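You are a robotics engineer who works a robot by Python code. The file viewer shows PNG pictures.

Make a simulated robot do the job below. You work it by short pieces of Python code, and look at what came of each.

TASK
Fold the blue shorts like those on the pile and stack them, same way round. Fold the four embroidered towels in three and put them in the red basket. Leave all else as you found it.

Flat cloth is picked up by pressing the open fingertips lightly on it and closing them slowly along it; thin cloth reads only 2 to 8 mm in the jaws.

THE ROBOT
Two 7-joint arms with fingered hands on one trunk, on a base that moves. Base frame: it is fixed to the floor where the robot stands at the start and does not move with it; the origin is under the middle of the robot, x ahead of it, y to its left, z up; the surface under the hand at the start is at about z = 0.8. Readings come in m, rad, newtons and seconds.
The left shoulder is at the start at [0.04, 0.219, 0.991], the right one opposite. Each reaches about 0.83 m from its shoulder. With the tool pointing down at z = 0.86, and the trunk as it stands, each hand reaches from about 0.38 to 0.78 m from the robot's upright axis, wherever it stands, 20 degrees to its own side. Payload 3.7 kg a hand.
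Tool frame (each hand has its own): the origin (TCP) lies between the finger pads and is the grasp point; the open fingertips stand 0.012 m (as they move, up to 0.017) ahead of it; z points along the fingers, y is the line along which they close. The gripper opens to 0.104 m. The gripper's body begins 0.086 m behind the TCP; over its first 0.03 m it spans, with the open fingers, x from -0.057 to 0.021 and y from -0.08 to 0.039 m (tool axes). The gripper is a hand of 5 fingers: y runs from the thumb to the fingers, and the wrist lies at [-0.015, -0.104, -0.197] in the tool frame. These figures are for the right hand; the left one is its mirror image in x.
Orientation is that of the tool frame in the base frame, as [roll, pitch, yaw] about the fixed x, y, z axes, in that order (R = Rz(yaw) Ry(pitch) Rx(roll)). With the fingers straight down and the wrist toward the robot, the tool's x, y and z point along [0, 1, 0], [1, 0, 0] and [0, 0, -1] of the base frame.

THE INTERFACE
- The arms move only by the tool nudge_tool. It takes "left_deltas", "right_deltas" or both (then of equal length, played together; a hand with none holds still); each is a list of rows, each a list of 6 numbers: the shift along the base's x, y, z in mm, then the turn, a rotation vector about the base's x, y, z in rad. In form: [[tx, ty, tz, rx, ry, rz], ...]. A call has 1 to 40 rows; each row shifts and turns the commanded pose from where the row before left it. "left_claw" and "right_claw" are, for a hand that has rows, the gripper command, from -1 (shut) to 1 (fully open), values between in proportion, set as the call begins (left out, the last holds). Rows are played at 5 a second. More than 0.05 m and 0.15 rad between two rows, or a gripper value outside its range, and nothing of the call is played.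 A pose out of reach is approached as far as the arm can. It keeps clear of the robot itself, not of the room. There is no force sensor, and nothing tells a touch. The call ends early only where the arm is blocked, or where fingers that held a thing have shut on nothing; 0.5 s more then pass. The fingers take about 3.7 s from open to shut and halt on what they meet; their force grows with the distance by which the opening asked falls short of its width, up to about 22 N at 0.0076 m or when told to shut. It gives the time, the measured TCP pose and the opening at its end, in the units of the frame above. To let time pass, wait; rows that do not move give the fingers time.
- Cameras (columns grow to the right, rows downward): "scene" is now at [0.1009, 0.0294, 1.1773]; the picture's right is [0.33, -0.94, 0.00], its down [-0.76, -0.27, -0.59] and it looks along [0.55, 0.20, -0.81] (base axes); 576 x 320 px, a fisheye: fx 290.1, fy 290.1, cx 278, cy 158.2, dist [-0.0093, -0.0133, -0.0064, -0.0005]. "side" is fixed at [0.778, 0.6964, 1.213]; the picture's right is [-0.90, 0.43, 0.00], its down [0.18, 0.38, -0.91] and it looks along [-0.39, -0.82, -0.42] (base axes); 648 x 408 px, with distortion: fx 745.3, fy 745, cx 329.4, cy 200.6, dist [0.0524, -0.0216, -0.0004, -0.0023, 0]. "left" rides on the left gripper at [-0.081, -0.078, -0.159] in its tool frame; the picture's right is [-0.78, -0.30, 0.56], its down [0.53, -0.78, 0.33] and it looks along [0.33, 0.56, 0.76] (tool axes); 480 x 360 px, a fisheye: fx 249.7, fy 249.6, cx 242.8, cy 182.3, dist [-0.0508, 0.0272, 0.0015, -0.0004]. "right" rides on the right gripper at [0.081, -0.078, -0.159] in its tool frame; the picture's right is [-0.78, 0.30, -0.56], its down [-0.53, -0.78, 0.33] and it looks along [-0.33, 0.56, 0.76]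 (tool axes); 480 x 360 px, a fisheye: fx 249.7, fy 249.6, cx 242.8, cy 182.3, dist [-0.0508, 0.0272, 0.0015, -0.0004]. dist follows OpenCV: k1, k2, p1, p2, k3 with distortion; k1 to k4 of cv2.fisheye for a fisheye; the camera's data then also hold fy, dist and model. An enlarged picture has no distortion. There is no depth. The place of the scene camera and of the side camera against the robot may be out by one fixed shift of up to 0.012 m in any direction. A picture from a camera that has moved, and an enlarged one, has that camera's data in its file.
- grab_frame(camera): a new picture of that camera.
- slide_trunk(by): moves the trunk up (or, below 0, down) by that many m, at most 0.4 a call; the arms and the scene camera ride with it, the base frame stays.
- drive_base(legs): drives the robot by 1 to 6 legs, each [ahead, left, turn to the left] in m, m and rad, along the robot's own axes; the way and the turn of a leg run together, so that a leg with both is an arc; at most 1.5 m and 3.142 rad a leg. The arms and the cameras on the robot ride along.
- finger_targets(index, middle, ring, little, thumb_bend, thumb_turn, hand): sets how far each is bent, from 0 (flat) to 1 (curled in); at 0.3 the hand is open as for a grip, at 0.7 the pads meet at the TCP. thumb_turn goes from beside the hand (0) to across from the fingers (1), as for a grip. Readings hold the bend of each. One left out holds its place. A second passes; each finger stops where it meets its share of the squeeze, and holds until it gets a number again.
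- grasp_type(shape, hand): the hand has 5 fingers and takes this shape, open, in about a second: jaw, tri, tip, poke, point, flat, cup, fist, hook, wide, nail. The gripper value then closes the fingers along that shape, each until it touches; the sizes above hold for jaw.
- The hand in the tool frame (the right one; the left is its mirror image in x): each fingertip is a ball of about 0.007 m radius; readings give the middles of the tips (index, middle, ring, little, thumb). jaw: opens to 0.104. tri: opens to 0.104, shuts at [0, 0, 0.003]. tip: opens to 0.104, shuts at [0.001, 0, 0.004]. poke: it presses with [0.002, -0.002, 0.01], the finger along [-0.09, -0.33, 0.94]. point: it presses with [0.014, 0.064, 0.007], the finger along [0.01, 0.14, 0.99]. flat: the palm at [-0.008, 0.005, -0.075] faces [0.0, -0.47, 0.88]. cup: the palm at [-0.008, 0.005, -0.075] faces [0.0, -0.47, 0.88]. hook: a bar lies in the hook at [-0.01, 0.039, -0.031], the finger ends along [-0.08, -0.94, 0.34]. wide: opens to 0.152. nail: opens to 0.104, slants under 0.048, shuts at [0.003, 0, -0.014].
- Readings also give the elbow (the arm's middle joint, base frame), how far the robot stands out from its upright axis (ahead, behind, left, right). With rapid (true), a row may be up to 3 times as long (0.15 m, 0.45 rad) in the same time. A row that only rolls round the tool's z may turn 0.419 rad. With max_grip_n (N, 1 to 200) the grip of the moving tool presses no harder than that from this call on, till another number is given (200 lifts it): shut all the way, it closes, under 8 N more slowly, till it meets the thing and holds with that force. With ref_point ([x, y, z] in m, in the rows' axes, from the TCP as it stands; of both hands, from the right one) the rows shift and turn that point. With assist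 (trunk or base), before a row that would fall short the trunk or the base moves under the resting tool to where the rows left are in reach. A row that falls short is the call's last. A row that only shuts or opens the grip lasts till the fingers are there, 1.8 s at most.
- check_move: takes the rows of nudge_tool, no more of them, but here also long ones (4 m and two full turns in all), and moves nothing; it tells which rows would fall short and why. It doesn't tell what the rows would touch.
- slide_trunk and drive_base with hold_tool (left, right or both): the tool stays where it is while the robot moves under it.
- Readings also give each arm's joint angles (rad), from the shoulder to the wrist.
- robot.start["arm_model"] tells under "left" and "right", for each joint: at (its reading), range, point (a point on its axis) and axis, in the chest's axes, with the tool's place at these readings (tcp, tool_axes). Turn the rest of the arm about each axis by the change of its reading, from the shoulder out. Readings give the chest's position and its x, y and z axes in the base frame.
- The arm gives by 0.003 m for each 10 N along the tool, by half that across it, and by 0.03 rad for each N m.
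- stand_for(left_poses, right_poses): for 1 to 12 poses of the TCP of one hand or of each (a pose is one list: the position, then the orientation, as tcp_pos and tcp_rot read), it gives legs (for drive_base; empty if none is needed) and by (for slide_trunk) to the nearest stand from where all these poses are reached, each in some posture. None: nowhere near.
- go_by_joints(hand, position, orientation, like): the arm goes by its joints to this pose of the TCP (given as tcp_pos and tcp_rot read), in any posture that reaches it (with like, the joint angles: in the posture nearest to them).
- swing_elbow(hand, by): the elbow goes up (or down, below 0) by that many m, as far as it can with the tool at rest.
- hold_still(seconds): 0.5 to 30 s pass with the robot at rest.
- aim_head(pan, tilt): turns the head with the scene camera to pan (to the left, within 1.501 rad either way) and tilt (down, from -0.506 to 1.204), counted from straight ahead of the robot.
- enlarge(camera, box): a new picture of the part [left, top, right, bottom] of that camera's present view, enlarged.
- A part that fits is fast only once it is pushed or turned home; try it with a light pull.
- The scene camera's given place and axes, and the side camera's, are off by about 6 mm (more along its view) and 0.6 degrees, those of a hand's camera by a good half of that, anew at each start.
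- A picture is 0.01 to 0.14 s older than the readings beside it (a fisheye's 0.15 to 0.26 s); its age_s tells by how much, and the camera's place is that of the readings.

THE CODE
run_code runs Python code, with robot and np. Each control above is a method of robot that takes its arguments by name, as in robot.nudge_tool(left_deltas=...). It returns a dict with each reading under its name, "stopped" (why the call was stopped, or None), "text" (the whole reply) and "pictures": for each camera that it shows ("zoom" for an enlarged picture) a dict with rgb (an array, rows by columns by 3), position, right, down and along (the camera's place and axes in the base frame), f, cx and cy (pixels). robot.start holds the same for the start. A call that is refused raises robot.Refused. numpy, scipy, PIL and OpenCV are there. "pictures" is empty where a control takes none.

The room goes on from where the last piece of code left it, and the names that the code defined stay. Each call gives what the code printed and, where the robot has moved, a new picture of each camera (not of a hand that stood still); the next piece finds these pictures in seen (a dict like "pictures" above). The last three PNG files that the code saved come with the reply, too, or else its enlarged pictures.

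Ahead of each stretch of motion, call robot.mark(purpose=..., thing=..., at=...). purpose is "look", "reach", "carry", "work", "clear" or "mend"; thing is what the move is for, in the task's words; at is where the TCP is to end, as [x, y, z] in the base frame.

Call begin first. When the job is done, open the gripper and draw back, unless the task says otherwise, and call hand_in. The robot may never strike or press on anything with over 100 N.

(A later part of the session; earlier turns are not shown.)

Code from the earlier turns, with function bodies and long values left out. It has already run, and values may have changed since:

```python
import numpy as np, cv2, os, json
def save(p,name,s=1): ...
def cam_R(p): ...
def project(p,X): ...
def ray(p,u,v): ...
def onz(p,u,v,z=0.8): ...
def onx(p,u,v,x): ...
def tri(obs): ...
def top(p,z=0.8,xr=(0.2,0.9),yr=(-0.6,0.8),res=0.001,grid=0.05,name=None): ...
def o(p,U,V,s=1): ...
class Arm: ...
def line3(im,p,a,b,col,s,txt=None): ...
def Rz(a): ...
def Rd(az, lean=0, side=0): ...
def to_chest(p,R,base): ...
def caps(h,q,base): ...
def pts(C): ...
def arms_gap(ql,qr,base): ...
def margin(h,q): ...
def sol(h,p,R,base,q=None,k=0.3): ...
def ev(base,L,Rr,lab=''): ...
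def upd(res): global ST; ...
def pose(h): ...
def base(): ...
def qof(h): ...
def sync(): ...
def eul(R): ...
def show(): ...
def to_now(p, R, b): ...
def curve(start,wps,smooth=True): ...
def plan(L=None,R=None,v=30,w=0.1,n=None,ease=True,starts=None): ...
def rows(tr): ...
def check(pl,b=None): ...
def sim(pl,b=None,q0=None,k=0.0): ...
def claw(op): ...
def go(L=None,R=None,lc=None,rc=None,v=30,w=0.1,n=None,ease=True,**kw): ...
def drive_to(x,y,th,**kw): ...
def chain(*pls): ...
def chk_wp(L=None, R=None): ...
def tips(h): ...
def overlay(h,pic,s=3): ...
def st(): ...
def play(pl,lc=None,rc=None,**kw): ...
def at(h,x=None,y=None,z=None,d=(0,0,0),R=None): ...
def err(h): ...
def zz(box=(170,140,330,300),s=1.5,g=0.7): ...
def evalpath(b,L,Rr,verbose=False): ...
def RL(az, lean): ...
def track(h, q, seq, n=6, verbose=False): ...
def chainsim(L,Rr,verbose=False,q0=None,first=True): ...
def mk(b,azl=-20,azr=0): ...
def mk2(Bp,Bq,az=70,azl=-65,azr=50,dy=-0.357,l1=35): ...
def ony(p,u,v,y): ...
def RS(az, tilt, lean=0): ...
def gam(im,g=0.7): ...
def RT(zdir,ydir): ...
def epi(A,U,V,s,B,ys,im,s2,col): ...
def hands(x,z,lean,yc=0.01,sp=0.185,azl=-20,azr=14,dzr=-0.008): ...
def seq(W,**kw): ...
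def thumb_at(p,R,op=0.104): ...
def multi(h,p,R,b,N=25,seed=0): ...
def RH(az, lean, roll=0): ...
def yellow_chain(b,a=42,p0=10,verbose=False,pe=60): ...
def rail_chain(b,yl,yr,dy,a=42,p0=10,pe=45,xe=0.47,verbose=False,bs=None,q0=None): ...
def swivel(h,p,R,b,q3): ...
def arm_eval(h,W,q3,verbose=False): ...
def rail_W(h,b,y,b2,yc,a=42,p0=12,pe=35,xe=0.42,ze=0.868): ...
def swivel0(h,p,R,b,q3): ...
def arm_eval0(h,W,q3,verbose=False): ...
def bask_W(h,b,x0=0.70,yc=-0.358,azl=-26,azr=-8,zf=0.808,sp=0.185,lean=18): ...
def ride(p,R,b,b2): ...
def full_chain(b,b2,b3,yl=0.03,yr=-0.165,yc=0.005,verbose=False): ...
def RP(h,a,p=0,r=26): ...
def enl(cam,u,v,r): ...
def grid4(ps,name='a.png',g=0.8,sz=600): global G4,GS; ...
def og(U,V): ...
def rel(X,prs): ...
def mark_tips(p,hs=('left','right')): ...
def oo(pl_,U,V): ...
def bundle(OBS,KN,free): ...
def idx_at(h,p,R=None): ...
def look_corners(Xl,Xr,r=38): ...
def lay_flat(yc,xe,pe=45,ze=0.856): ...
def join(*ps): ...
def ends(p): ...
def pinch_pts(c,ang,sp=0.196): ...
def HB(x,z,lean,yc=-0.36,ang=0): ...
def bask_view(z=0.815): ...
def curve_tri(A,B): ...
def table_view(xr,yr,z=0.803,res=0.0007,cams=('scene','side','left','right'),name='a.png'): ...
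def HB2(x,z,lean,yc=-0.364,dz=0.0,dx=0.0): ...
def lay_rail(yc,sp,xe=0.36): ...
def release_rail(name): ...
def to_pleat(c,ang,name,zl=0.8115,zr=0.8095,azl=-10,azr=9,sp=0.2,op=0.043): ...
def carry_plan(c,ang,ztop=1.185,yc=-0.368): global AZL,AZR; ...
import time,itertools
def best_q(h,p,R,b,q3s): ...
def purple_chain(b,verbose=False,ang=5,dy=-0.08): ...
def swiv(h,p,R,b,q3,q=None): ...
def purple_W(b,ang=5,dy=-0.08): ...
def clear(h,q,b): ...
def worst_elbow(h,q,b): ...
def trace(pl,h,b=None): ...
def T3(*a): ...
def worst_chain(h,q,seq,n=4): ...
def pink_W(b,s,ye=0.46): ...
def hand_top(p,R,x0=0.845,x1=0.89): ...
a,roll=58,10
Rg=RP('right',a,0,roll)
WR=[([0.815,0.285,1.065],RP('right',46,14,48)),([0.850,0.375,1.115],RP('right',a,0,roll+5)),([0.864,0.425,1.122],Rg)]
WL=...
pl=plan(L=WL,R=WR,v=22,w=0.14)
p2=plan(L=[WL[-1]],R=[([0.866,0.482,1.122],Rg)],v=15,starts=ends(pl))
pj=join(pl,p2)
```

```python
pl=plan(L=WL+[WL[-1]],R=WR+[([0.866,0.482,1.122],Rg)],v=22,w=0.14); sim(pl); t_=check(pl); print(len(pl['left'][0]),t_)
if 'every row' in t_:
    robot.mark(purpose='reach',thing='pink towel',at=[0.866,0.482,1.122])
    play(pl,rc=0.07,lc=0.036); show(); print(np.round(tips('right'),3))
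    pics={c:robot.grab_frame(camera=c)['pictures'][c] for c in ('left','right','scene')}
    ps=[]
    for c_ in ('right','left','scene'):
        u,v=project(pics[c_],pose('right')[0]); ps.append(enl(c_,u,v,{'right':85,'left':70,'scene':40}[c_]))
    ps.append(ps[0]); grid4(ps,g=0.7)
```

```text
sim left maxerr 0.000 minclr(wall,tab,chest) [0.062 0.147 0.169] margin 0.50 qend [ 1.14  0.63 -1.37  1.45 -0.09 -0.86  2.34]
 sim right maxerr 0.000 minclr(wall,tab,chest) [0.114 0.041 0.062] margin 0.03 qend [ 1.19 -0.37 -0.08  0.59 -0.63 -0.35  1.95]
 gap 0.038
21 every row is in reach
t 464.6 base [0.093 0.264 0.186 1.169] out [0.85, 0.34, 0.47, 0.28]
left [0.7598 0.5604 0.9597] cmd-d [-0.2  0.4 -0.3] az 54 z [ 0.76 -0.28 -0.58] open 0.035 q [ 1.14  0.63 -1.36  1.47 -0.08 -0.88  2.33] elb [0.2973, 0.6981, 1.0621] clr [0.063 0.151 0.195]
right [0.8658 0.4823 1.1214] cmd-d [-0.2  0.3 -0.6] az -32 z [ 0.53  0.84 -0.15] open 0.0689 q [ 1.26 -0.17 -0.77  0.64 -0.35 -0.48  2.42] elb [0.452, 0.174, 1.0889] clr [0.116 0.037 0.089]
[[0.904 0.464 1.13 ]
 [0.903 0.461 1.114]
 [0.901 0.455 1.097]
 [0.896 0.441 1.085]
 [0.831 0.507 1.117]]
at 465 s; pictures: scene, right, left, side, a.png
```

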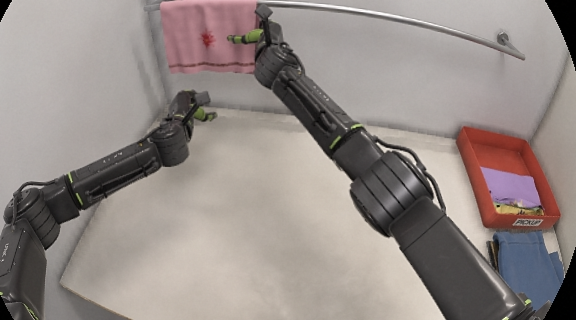

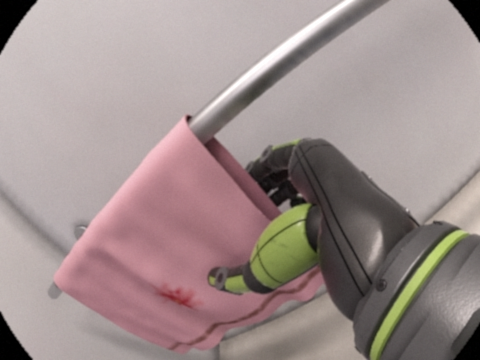

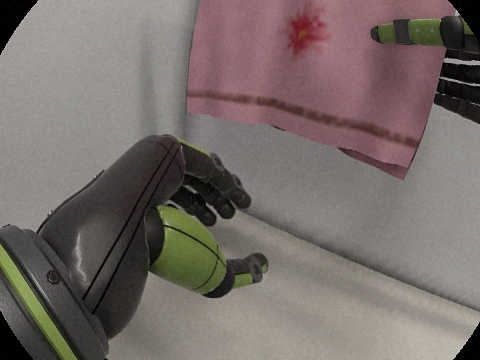

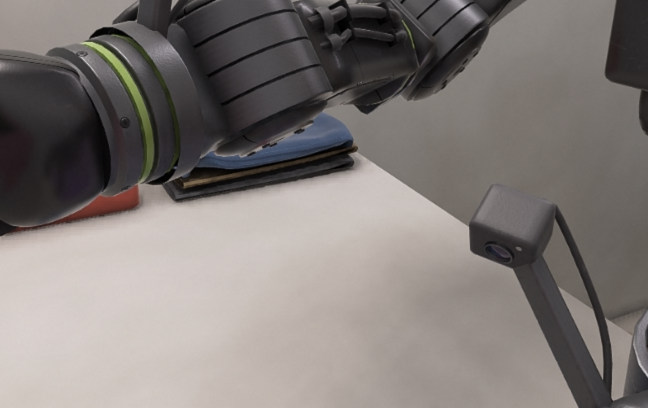

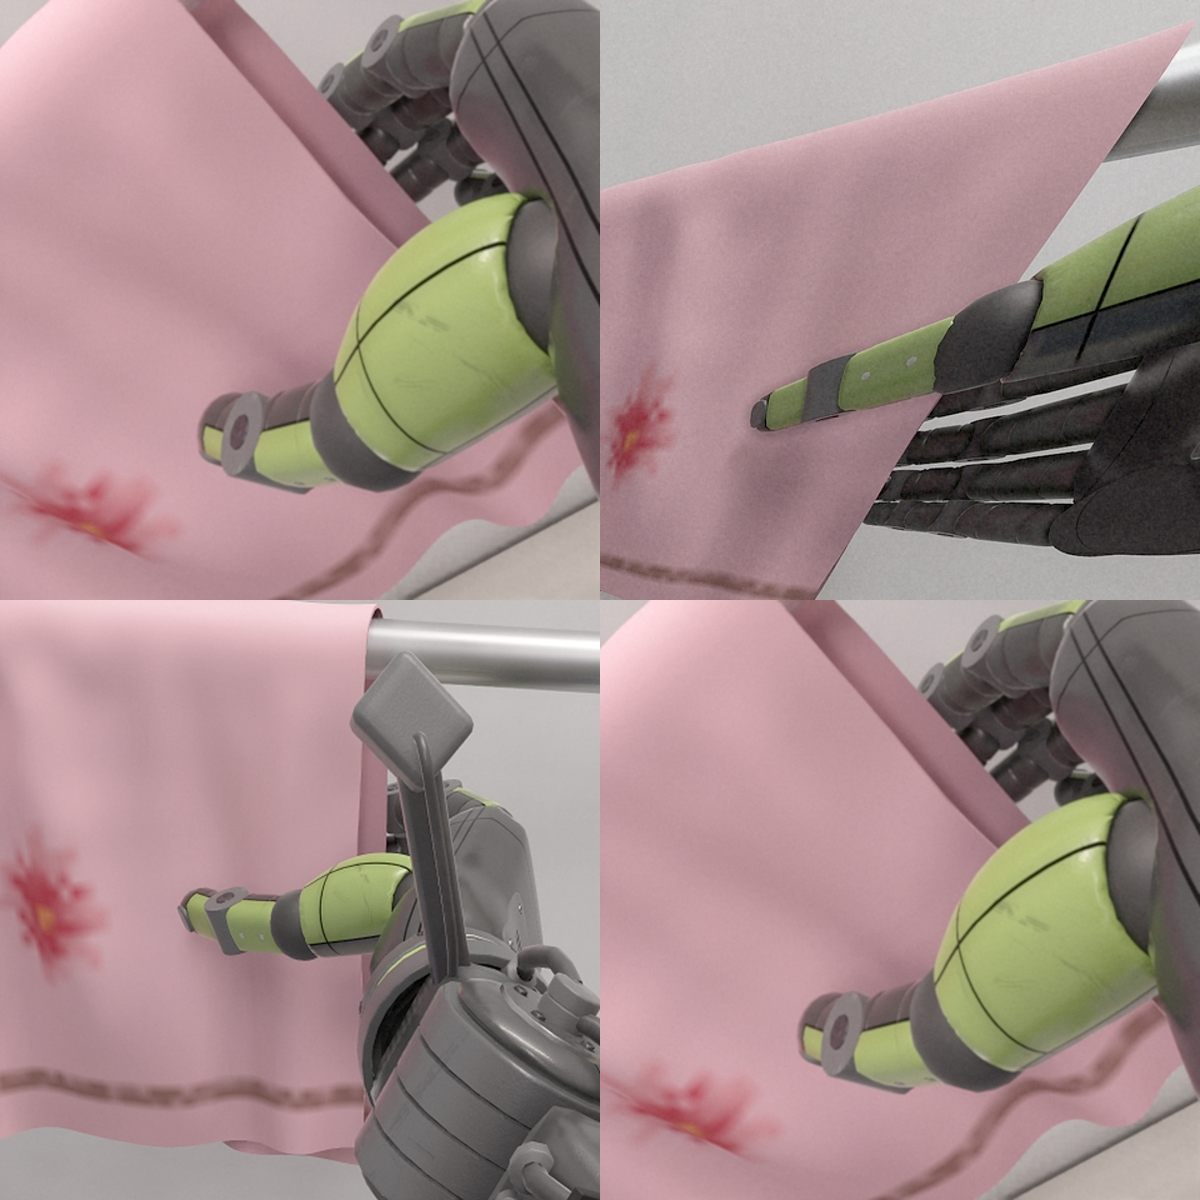

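```python
robot.mark(purpose='carry',thing='pink towel',at=[0.866,0.16,1.126])
go(R=[at('right',d=(0,0,0.002))],rc=0,n=12,ease=False); show()
pl=plan(R=[at('right',d=(0,-0.085,0.002))],v=14); sim(pl); play(pl); show()
ps=[enl('scene',235,45,60),enl('right',200,220,140),enl('left',340,110,130)]; ps.append(ps[0]); grid4(ps,g=0.7)
```

```text
t 470.0 base [0.093 0.264 0.186 1.169] out [0.83, 0.34, 0.47, 0.28]
left [0.7597 0.5603 0.9599] cmd-d [-0.3  0.3 -0.1] az 54 z [ 0.76 -0.28 -0.58] open 0.035 q [ 1.14  0.63 -1.36  1.47 -0.08 -0.88  2.33] elb [0.2973, 0.6981, 1.0621] clr [0.063 0.151 0.195]
right [0.8661 0.4819 1.1242] cmd-d [ 0.1 -0.1  0.2] az -32 z [ 0.53  0.84 -0.15] open 0.0 q [ 1.38 -0.09 -1.18  0.64 -0.18 -0.52  2.72] elb [0.4651, 0.1571, 1.1171] clr [0.116 0.034 0.102]
 sim right maxerr 0.000 minclr(wall,tab,chest) [0.114 0.037 0.1  ] margin 0.28 qend [ 1.32  0.21 -1.19  1.01 -0.06 -0.59  2.63]
t 472.6 base [0.093 0.263 0.186 1.169] out [0.82, 0.34, 0.47, 0.34]
left [0.7598 0.5601 0.9598] cmd-d [-0.2  0.1 -0.2] az 54 z [ 0.76 -0.28 -0.58] open 0.035 q [ 1.14  0.63 -1.36  1.47 -0.08 -0.87  2.33] elb [0.2973, 0.6981, 1.0621] clr [0.063 0.152 0.195]
right [0.8656 0.3981 1.1262] cmd-d [-0.4  1.1  0.2] az -32 z [ 0.53  0.84 -0.15] open 0.0 q [ 1.33  0.21 -1.21  1.02 -0.06 -0.6   2.66] elb [0.479, 0.0619, 1.1021] clr [0.116 0.033 0.141]
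at 473 s; pictures: scene, right, side, a.png
```

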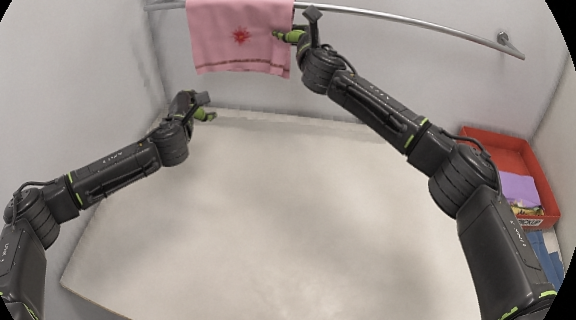

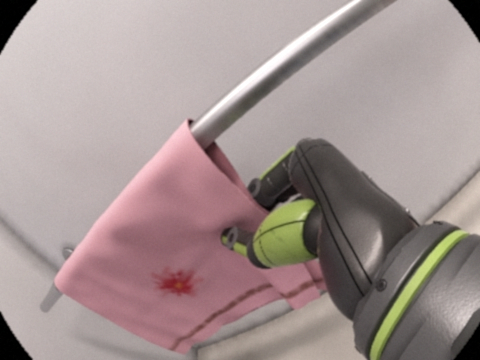

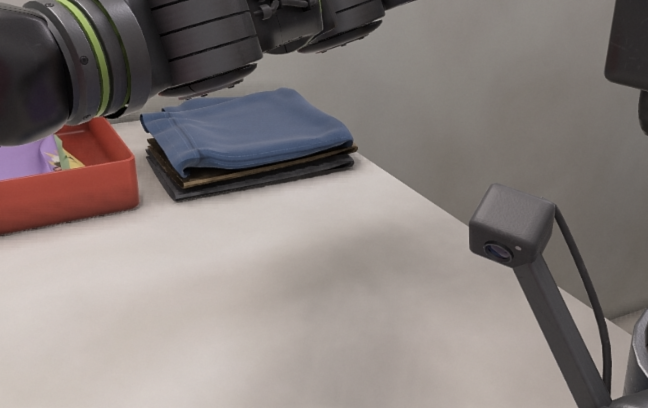

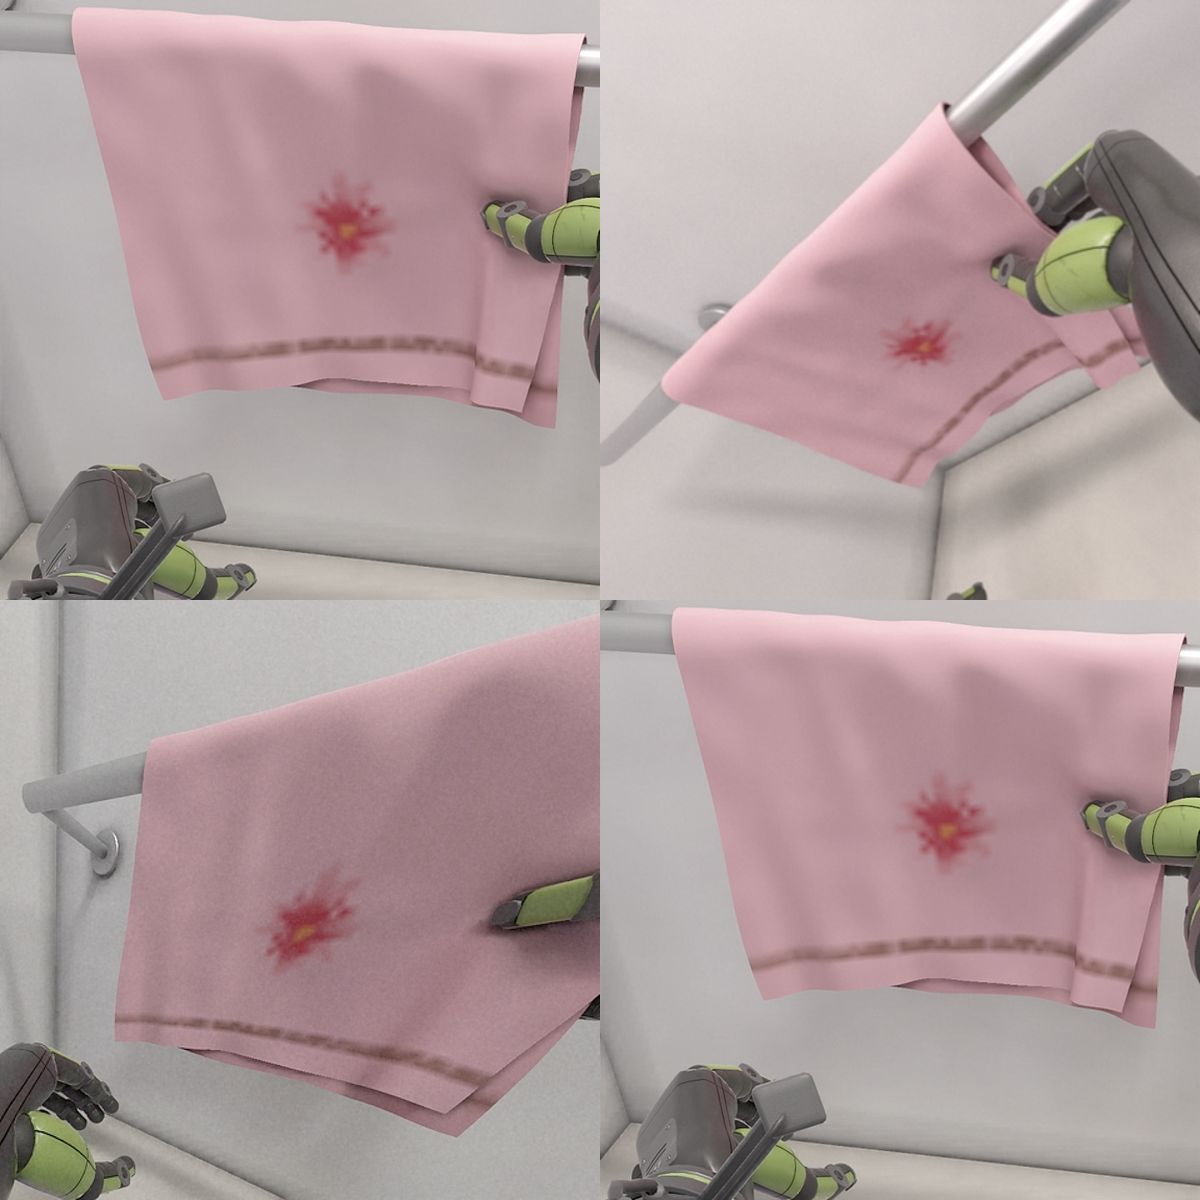

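```python
WR=[([0.866,0.28,1.126],Rg),([0.866,0.152,1.125],RP('right',60,0,10))]
WL=[([0.775,0.53,0.995],RP('left',32,12,30)),([0.80,0.455,1.035],RP('left',42))]
pl=plan(L=WL,R=WR,v=20); sim(pl); trace(pl,'left'); t_=check(pl); print(len(pl['left'][0]),t_)
assert 'every row' in t_
robot.mark(purpose='carry',thing='pink towel',at=[0.866,0.152,1.125])
play(pl)
p1=plan(R=[at('right',d=(0,0,-0.001))],n=6,ease=False)
p2=plan(R=[([0.866,0.112,1.12],RP('right',58,0,12)),([0.864,0.085,1.09],RP('right',50,0,20)),([0.862,0.085,1.062],RP('right',44,0,26))],v=16,starts=ends(p1))
pl=join(p1,p2); sim(pl); t_=check(pl); print(t_); assert 'every row' in t_
robot.mark(purpose='reach',thing='pink towel',at=[0.862,0.135,1.055])
play(pl,rc=0.044); show(); print(np.round(tips('left'),3),np.round(tips('right'),3))
ps=look_corners([0.857,0.385,1.02],[0.86,0.13,1.035],r=50)
```

```text
sim left maxerr 0.000 minclr(wall,tab,chest) [0.063 0.143 0.166] margin 0.44 qend [ 1.11  0.46 -1.2   1.31 -0.31 -0.5   2.57]
 sim right maxerr 0.000 minclr(wall,tab,chest) [0.112 0.037 0.14 ] margin 0.34 qend [ 1.33  0.84 -1.31  1.32  0.25 -0.27  2.56]
 gap 0.133
left elbow y [0.698 0.698 0.699 0.699 0.699 0.698 0.697 0.695 0.692 0.688 0.684 0.678 0.671 0.664 0.658 0.655] 
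 worst [0.702 0.703 0.704 0.705 0.705 0.704 0.703 0.702 0.7   0.696 0.692 0.687 0.681 0.674 0.67  0.667]
16 every row is in reach
 sim right maxerr 0.000 minclr(wall,tab,chest) [0.112 0.037 0.231] margin 0.48 qend [ 1.05  0.87 -1.06  1.43 -0.16 -0.55  2.52]
every row is in reach
t 481.6 base [0.093 0.261 0.186 1.169] out [0.77, 0.34, 0.42, 0.53]
left [0.7994 0.4549 1.0352] cmd-d [-0.6 -0.1  0.2] az 45 z [ 0.74 -0.6  -0.3 ] open 0.035 q [ 1.1   0.46 -1.19  1.32 -0.29 -0.51  2.54] elb [0.3252, 0.656, 1.0449] clr [0.108 0.141 0.167]
right [0.8618 0.0853 1.0616] cmd-d [-0.2  0.3 -0.4] az -43 z [ 0.72  0.63 -0.31] open 0.0441 q [ 1.06  0.88 -1.08  1.44 -0.16 -0.55  2.52] elb [0.4012, -0.141, 1.0731] clr [0.124 0.085 0.236]
[[0.819 0.466 1.047]
 [0.819 0.474 1.032]
 [0.817 0.484 1.018]
 [0.809 0.499 1.01 ]
 [0.784 0.435 1.026]] [[0.885 0.071 1.075]
 [0.886 0.064 1.06 ]
 [0.883 0.054 1.046]
 [0.875 0.039 1.038]
 [0.843 0.106 1.051]]
at 482 s; pictures: scene, right, left, side, a.png
```

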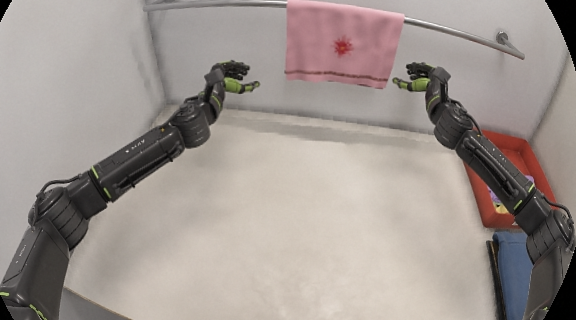

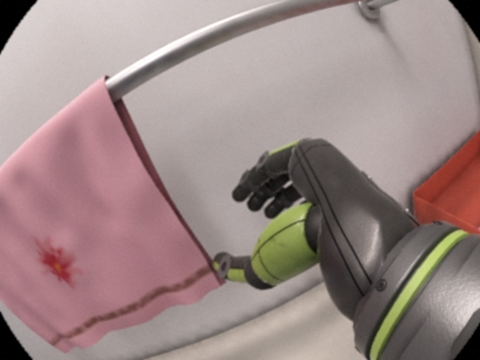

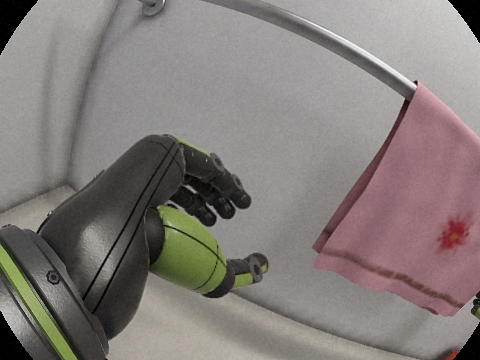

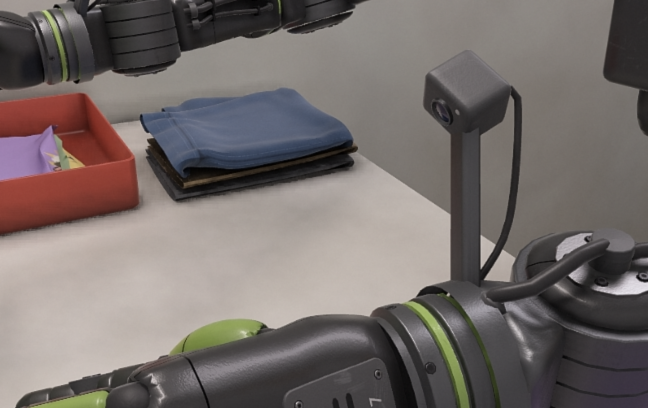

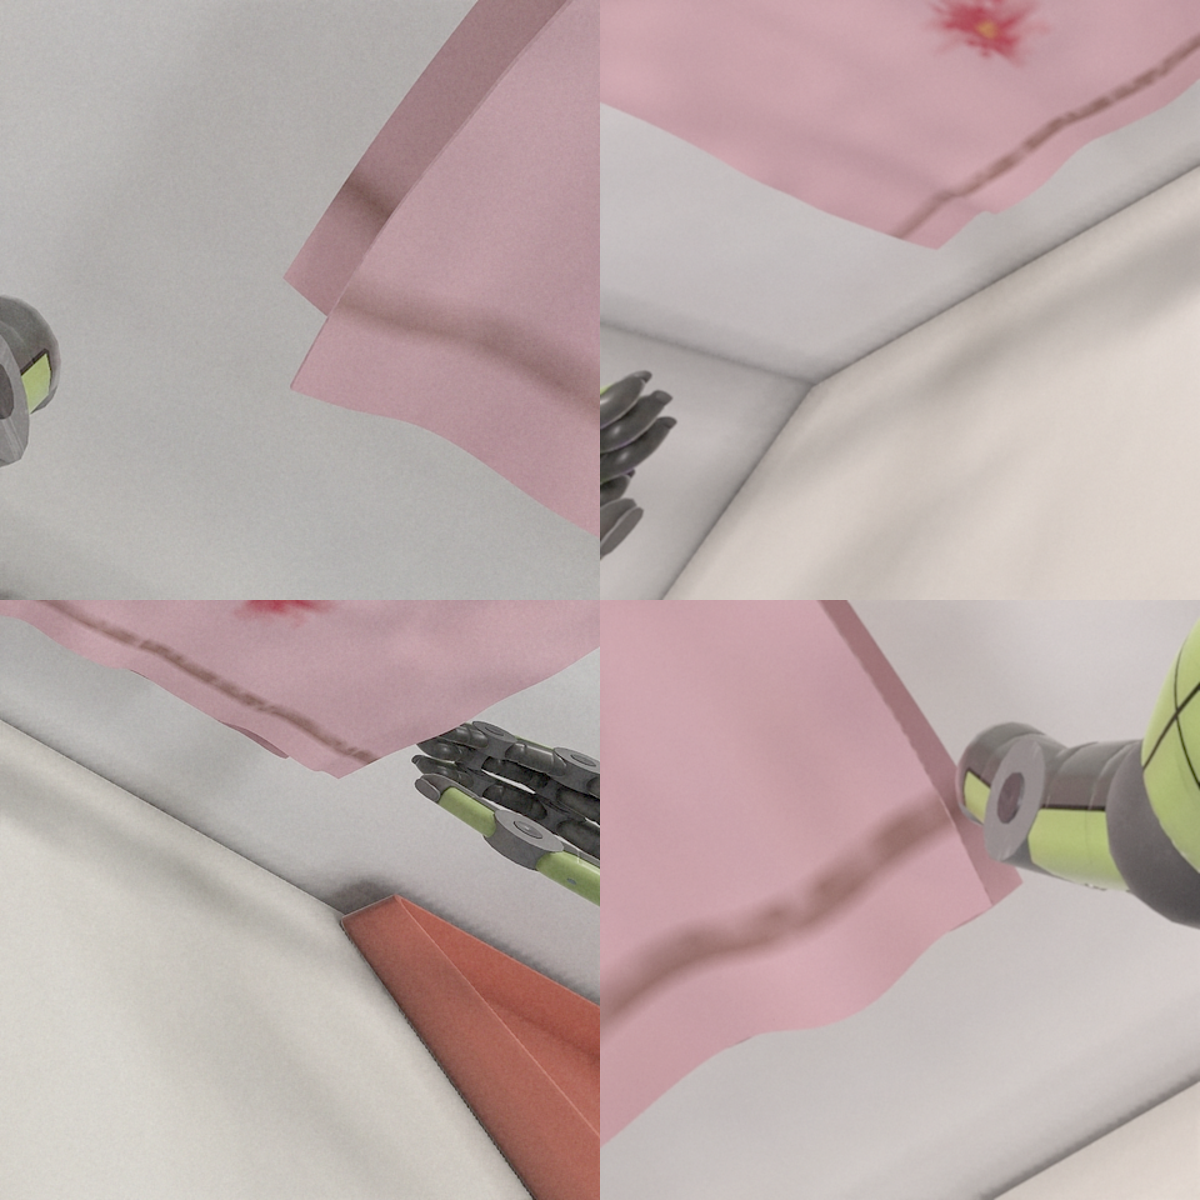

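```python
Lc=tri([og(291,388),og(936,249)]); Rc=tri([og(338,778),og(991,905)])
print('front L',Lc,'front R',Rc)
print('stripe L',tri([og(342,296),og(898,236)]),'stripe R',tri([og(375,761),og(950,815)]))
print('back L', [np.round(onx(*og(284,276),x),3) for x in (0.87,0.88,0.89)], [np.round(ony(*og(284,276),y),3) for y in (0.39,0.38)])
print('back R', [np.round(onx(*og(1022,883),x),3) for x in (0.87,0.88,0.89)], [np.round(ony(*og(1022,883),y),3) for y in (0.13,0.12)])
G_=list(G4)
ps=[enl('scene',296,66,22),enl('scene',385,76,22),enl('left',325,250,26),enl('right',205,265,30)]; grid4(ps,g=0.7)
```

```text
front L (array([0.8544, 0.3682, 1.0038]), [0.0028, 0.0028]) front R (array([0.8483, 0.1222, 1.027 ]), [0.0023, 0.0023])
stripe L (array([0.8544, 0.3709, 1.0262]), [0.0019, 0.0019]) stripe R (array([0.8475, 0.119 , 1.0489]), [0.0008, 0.0008])
back L [array([0.87 , 0.376, 1.014]), array([0.88 , 0.373, 1.009]), array([0.89 , 0.369, 1.005])] [array([0.831, 0.39 , 1.033]), array([0.859, 0.38 , 1.019])]
back R [array([0.87 , 0.122, 1.013]), array([0.88 , 0.125, 1.005]), array([0.89 , 0.128, 0.996])] [array([0.898, 0.13 , 0.99 ]), array([0.863, 0.12 , 1.019])]
at 482 s; pictures: a.png
```

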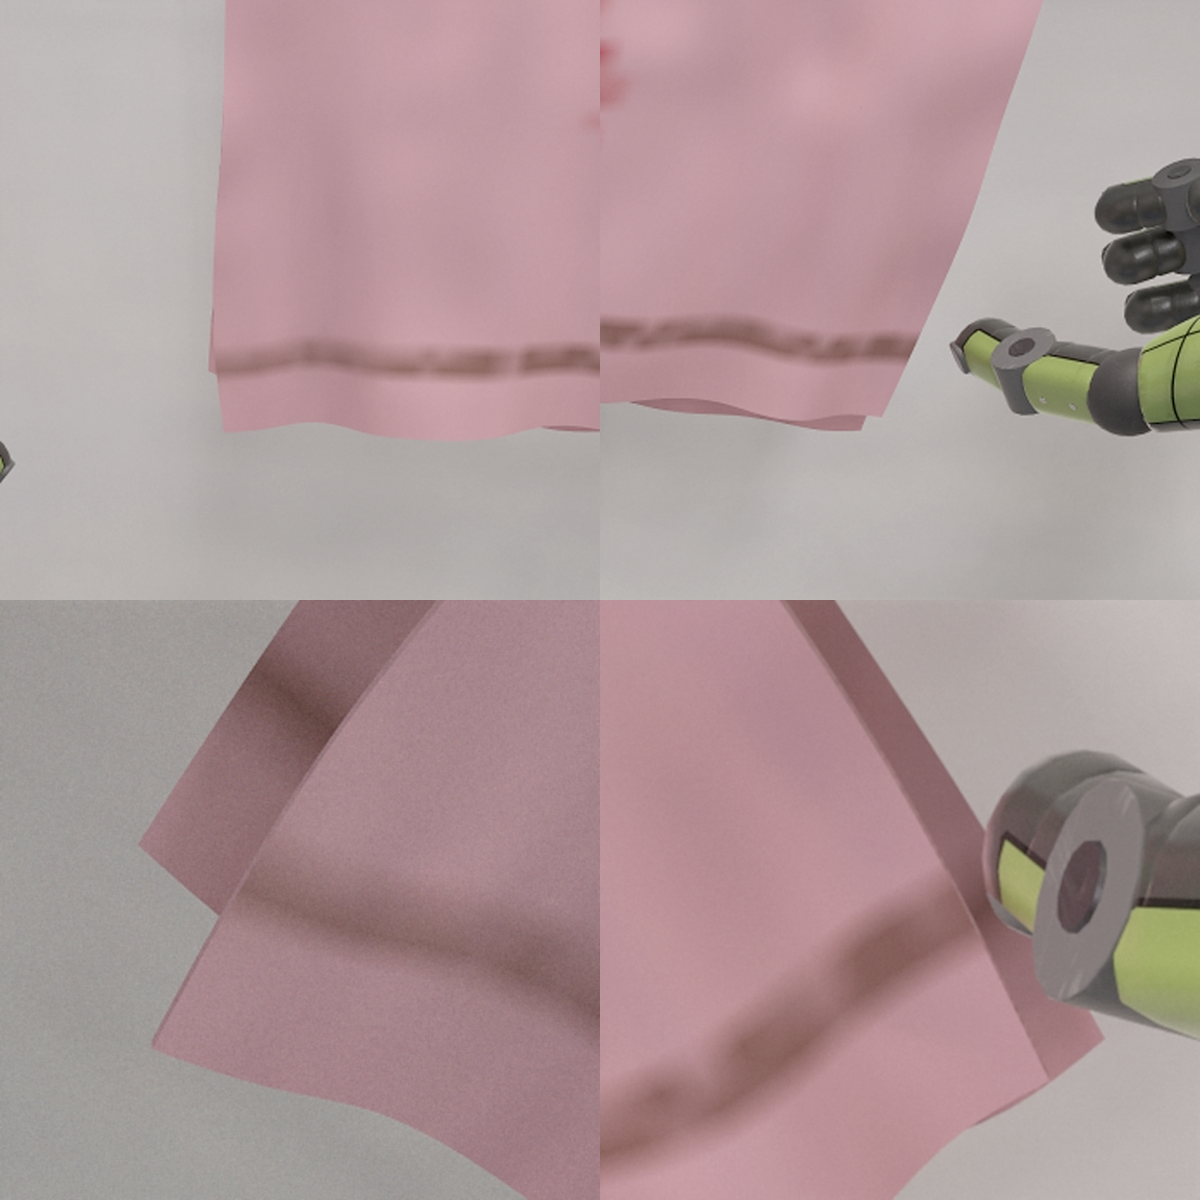

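```python
fl=tri([og(224,432),og(152,1048)]); bl=tri([og(209,370),og(139,845)]); fr=tri([og(884,416),og(1048,1081)]); br=tri([og(862,430),og(1103,1039)])
print(fl,bl,'d',bl[0]-fl[0]); print(fr,br,'d',br[0]-fr[0])
print('thumb R nail (scene+right)',tri([og(958,355),og(1005,900)]),tips('right')[4])
cur=list(G4); G4[:]=G_
# finger tips in the earlier grid: right fingers seen from the left camera, left fingers from the right camera
print('R fingers from left cam: ray at y',[np.round(ony(*og(u,v),tips('right')[i][1]+0.005),3) for i,(u,v) in ((1,(418,748)),(2,(413,760)))],np.round(tips('right')[1:3],3))
print('L fingers from right cam',[np.round(ony(*og(u,v),tips('left')[i][1]-0.005),3) for i,(u,v) in ((0,(648,374)),(1,(668,394)),(2,(674,421)))],np.round(tips('left')[:3],3))
```

```text
(array([0.8312, 0.3772, 1.0137]), [0.0002, 0.0002]) (array([0.8464, 0.3848, 1.0256]), [0.0005, 0.0005]) d [0.0152 0.0075 0.0119]
(array([0.8662, 0.1272, 1.0122]), [0.0022, 0.0022]) (array([0.8902, 0.1269, 0.9934]), [0.0023, 0.0023]) d [ 0.0241 -0.0003 -0.0188]
thumb R nail (scene+right) (array([0.8505, 0.116 , 1.0438]), [0.0034, 0.0034]) [0.8435 0.1059 1.0514]
R fingers from left cam: ray at y [array([0.874, 0.069, 1.062]), array([0.876, 0.059, 1.052])] [[0.886 0.064 1.06 ]
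 [0.883 0.054 1.046]]
L fingers from right cam [array([0.834, 0.461, 1.044]), array([0.834, 0.469, 1.029]), array([0.831, 0.479, 1.014])] [[0.819 0.466 1.047]
 [0.819 0.474 1.032]
 [0.817 0.484 1.018]]
at 482 s; pictures: none, as the robot has not moved
```

```python
l=idx_at('left',[0.856,0.394,1.050],RP('left',42)); r=idx_at('right',[0.870,0.106,1.061],RP('right',42))
print(l[0],r[0])
pl=plan(L=[l],R=[r],v=15); sim(pl); t_=check(pl); print(len(pl['left'][0]),t_); assert 'every row' in t_
robot.mark(purpose='reach',thing='pink towel',at=l[0].round(3).tolist())
play(pl,rc=0.036); show(); print(np.round(tips('left'),3),np.round(tips('right'),3))
ps=look_corners([0.85,0.38,1.03],[0.863,0.118,1.04],r=40)
```

```text
[0.8365 0.3825 1.0379] [0.8477 0.1211 1.0476]
 sim left maxerr 0.000 minclr(wall,tab,chest) [0.109 0.121 0.128] margin 0.45 qend [ 1.15  0.21 -1.19  1.07 -0.36 -0.51  2.55]
 sim right maxerr 0.000 minclr(wall,tab,chest) [0.122 0.088 0.223] margin 0.43 qend [ 1.    0.81 -1.06  1.5  -0.27 -0.7   2.57]
 gap 0.224
8 every row is in reach
t 484.1 base [0.093 0.26  0.186 1.17 ] out [0.8, 0.34, 0.35, 0.52]
left [0.8362 0.3819 1.038 ] cmd-d [-0.3 -0.6  0.1] az 45 z [ 0.74 -0.6  -0.3 ] open 0.035 q [ 1.16  0.22 -1.21  1.08 -0.34 -0.52  2.56] elb [0.3639, 0.588, 1.0509] clr [0.149 0.117 0.13 ]
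right [0.8475 0.1219 1.0469] cmd-d [-0.2  0.8 -0.7] az -45 z [ 0.74  0.61 -0.3 ] open 0.0374 q [ 1.    0.81 -1.05  1.51 -0.26 -0.7   2.56] elb [0.405, -0.1251, 1.0532] clr [0.138 0.105 0.224]
[[0.856 0.393 1.05 ]
 [0.856 0.401 1.034]
 [0.854 0.411 1.021]
 [0.845 0.426 1.012]
 [0.82  0.362 1.029]] [[0.868 0.11  1.059]
 [0.868 0.102 1.045]
 [0.865 0.093 1.031]
 [0.857 0.077 1.02 ]
 [0.832 0.14  1.037]]
at 484 s; pictures: scene, right, left, side, a.png
```

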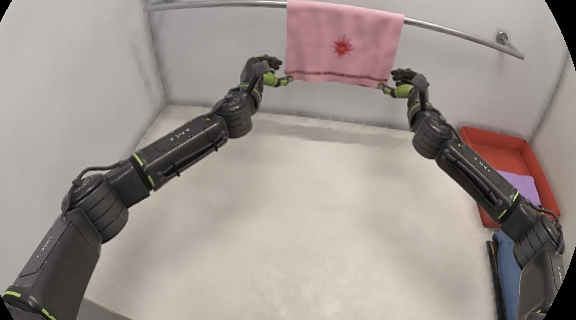

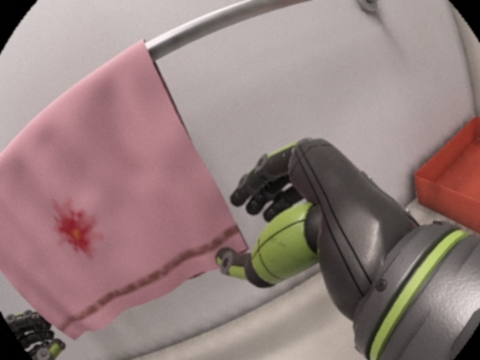

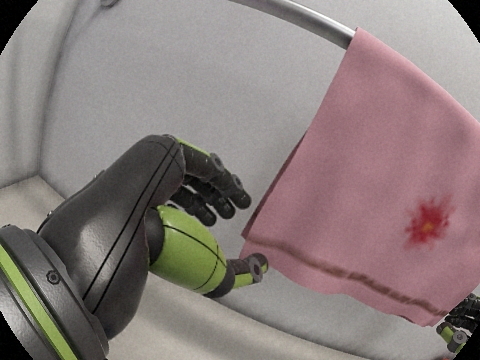

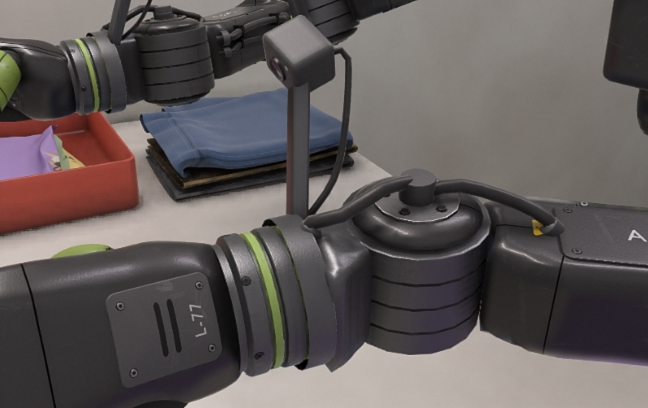

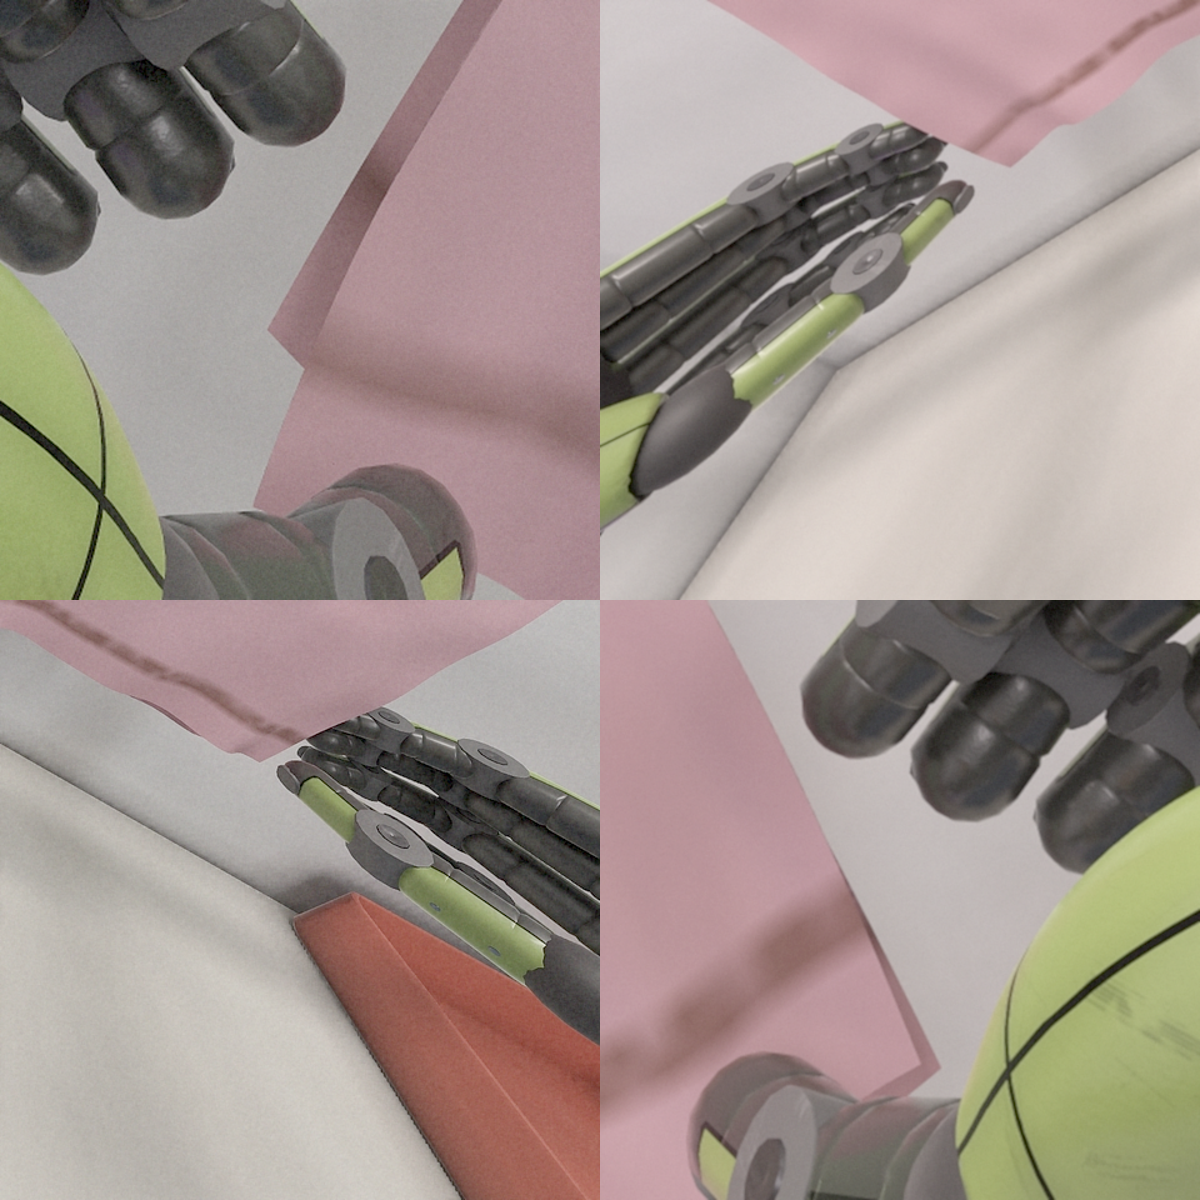

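```python
def T(a,b_): x=tri([og(*a),og(*b_)]); return x[0],np.round(x[1][0],4)
sL=T((318,350),(970,150)); cL=T((254,502),(1011,166)); mL=T((235,162),(947,143)); rL=T((101,208),(945,165))
sR=T((296,738),(860,905)); cR=T((260,761),(921,1062)); mR=T((309,738),(911,772)); rR=T((299,752),(1033,812))
for n,x in zip('sL cL mL rL sR cR mR rR'.split(),(sL,cL,mL,rL,sR,cR,mR,rR)): print(n,np.round(x[0],4),x[1])
print('L mid-stripe',mL[0]-sL[0],'ring-stripe',rL[0]-sL[0]); print('R mid-stripe',mR[0]-sR[0],'ring-stripe',rR[0]-sR[0])
print('back corner L',tri([og(267,329),cur and o(cur[0],209,370,600/cur[0]['rgb'].shape[1])]), 'front', tri([og(254,502),o(cur[0],224,432,600/cur[0]['rgb'].shape[1])]))
print('back corner L 2 views',tri([og(267,329),o(cur[2],139,245,600/cur[2]['rgb'].shape[1])]), 'front', tri([og(254,502),o(cur[2],152,448,600/cur[2]['rgb'].shape[1])]))
print('back corner R 2 views',tri([og(940,1070),o(cur[3],503,439,600/cur[3]['rgb'].shape[1])]), 'front', tri([og(921,1062),o(cur[3],448,481,600/cur[3]['rgb'].shape[1])]))
```

```text
sL [0.8554 0.3746 1.0241] 0.0033
cL [0.8561 0.3718 1.0008] 0.0039
mL [0.8681 0.3946 1.0308] 0.0002
rL [0.8679 0.4071 1.0174] 0.0019
sR [0.8475 0.122  1.0479] 0.0015
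cR [0.8459 0.1248 1.027 ] 0.0022
mR [0.8543 0.1102 1.0519] 0.0046
rR [0.8583 0.0999 1.0387] 0.0038
L mid-stripe [0.0127 0.02   0.0066] ring-stripe [ 0.0125  0.0325 -0.0068]
R mid-stripe [ 0.0067 -0.0119  0.004 ] ring-stripe [ 0.0107 -0.0221 -0.0092]
back corner L (array([0.8332, 0.3824, 1.033 ]), [0.0005, 0.0005]) front (array([0.8228, 0.3753, 1.0194]), [0.001, 0.001])
back corner L 2 views (array([0.8551, 0.3811, 1.0202]), [0.0006, 0.0006]) front (array([0.8404, 0.373 , 1.0078]), [0.0004, 0.0004])
back corner R 2 views (array([0.8839, 0.1259, 1.0013]), [0.0001, 0.0001]) front (array([0.8599, 0.1258, 1.0201]), [0.0001, 0.0001])
at 484 s; pictures: none, as the robot has not moved
```

```python
WL=[at('left',d=(-0.002,-0.010,-0.001)),at('left',d=(-0.001,-0.022,-0.001)),at('left',d=(0.004,-0.038,-0.001))]
WR=[at('right',d=(0.006,0.004,0.001)),at('right',d=(0.007,0.016,0.001)),at('right',d=(0.008,0.031,0.001))]
pl=plan(L=WL,R=WR,v=8); sim(pl)
robot.mark(purpose='reach',thing='pink towel',at=WL[-1][0].round(3).tolist())
play(pl); show()
ps=look_corners([0.85,0.36,1.035],[0.863,0.135,1.045],r=55)
```

```text
sim left maxerr 0.000 minclr(wall,tab,chest) [0.144 0.121 0.115] margin 0.43 qend [ 1.15  0.12 -1.2   1.01 -0.39 -0.54  2.58]
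 sim right maxerr 0.000 minclr(wall,tab,chest) [0.129 0.104 0.209] margin 0.43 qend [ 1.02  0.72 -1.06  1.45 -0.29 -0.73  2.55]
 gap 0.155
t 485.9 base [0.093 0.26  0.186 1.168] out [0.79, 0.34, 0.32, 0.5]
left [0.8404 0.3438 1.0366] cmd-d [-0.1 -0.7 -0.3] az 45 z [ 0.74 -0.6  -0.29] open 0.035 q [ 1.16  0.12 -1.19  1.02 -0.39 -0.55  2.56] elb [0.3731, 0.5571, 1.0481] clr [0.145 0.118 0.115]
right [0.8557 0.1532 1.0484] cmd-d [ 0.   1.1 -0.2] az -45 z [ 0.74  0.61 -0.3 ] open 0.0374 q [ 1.04  0.73 -1.08  1.46 -0.26 -0.74  2.55] elb [0.4199, -0.102, 1.052] clr [0.13  0.101 0.211]
at 486 s; pictures: scene, right, left, side, a.png
```

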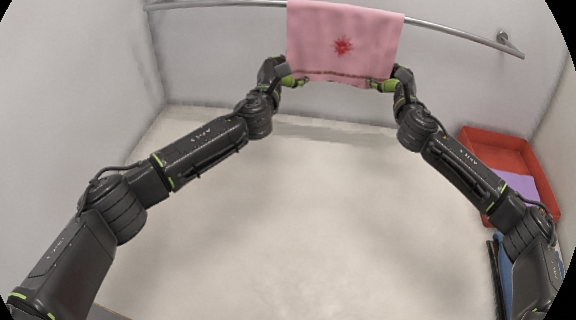

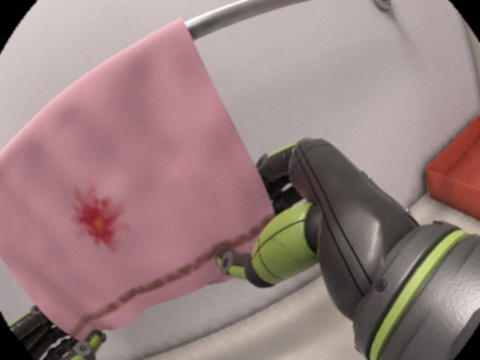

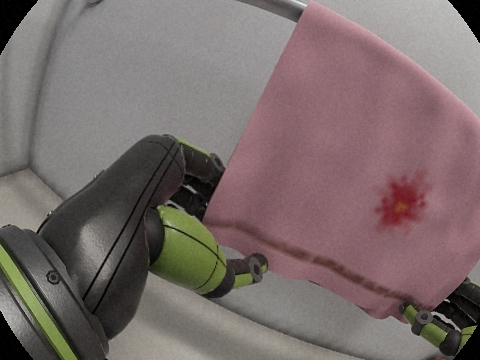

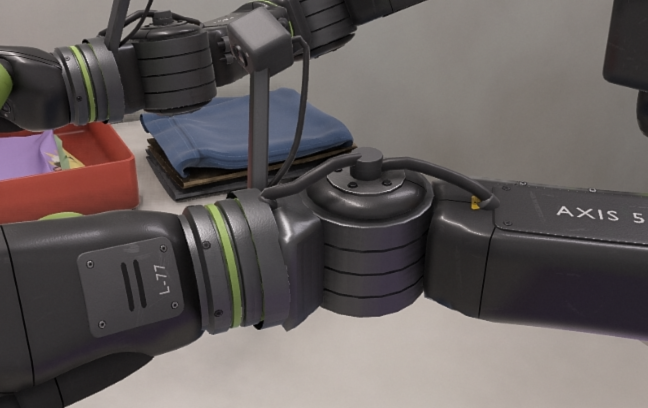

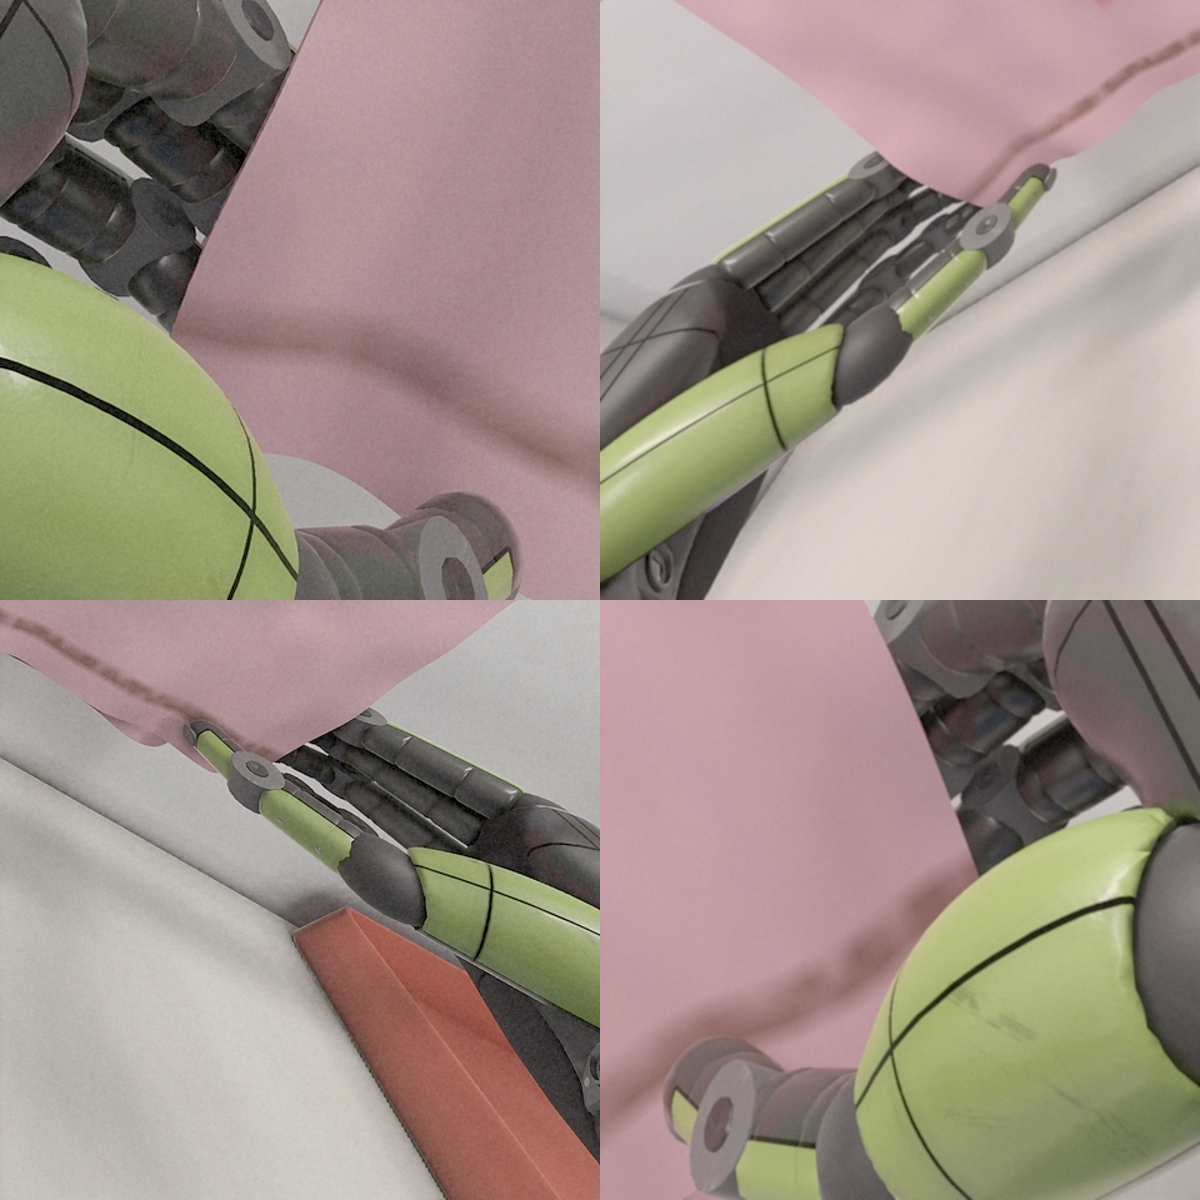

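```python
ps=[enl('left',218,185,24),enl('left',203,218,20),enl('scene',286,68,16),enl('right',268,195,24)]; grid4(ps,g=0.5)
```

```text
at 486 s; pictures: a.png
```

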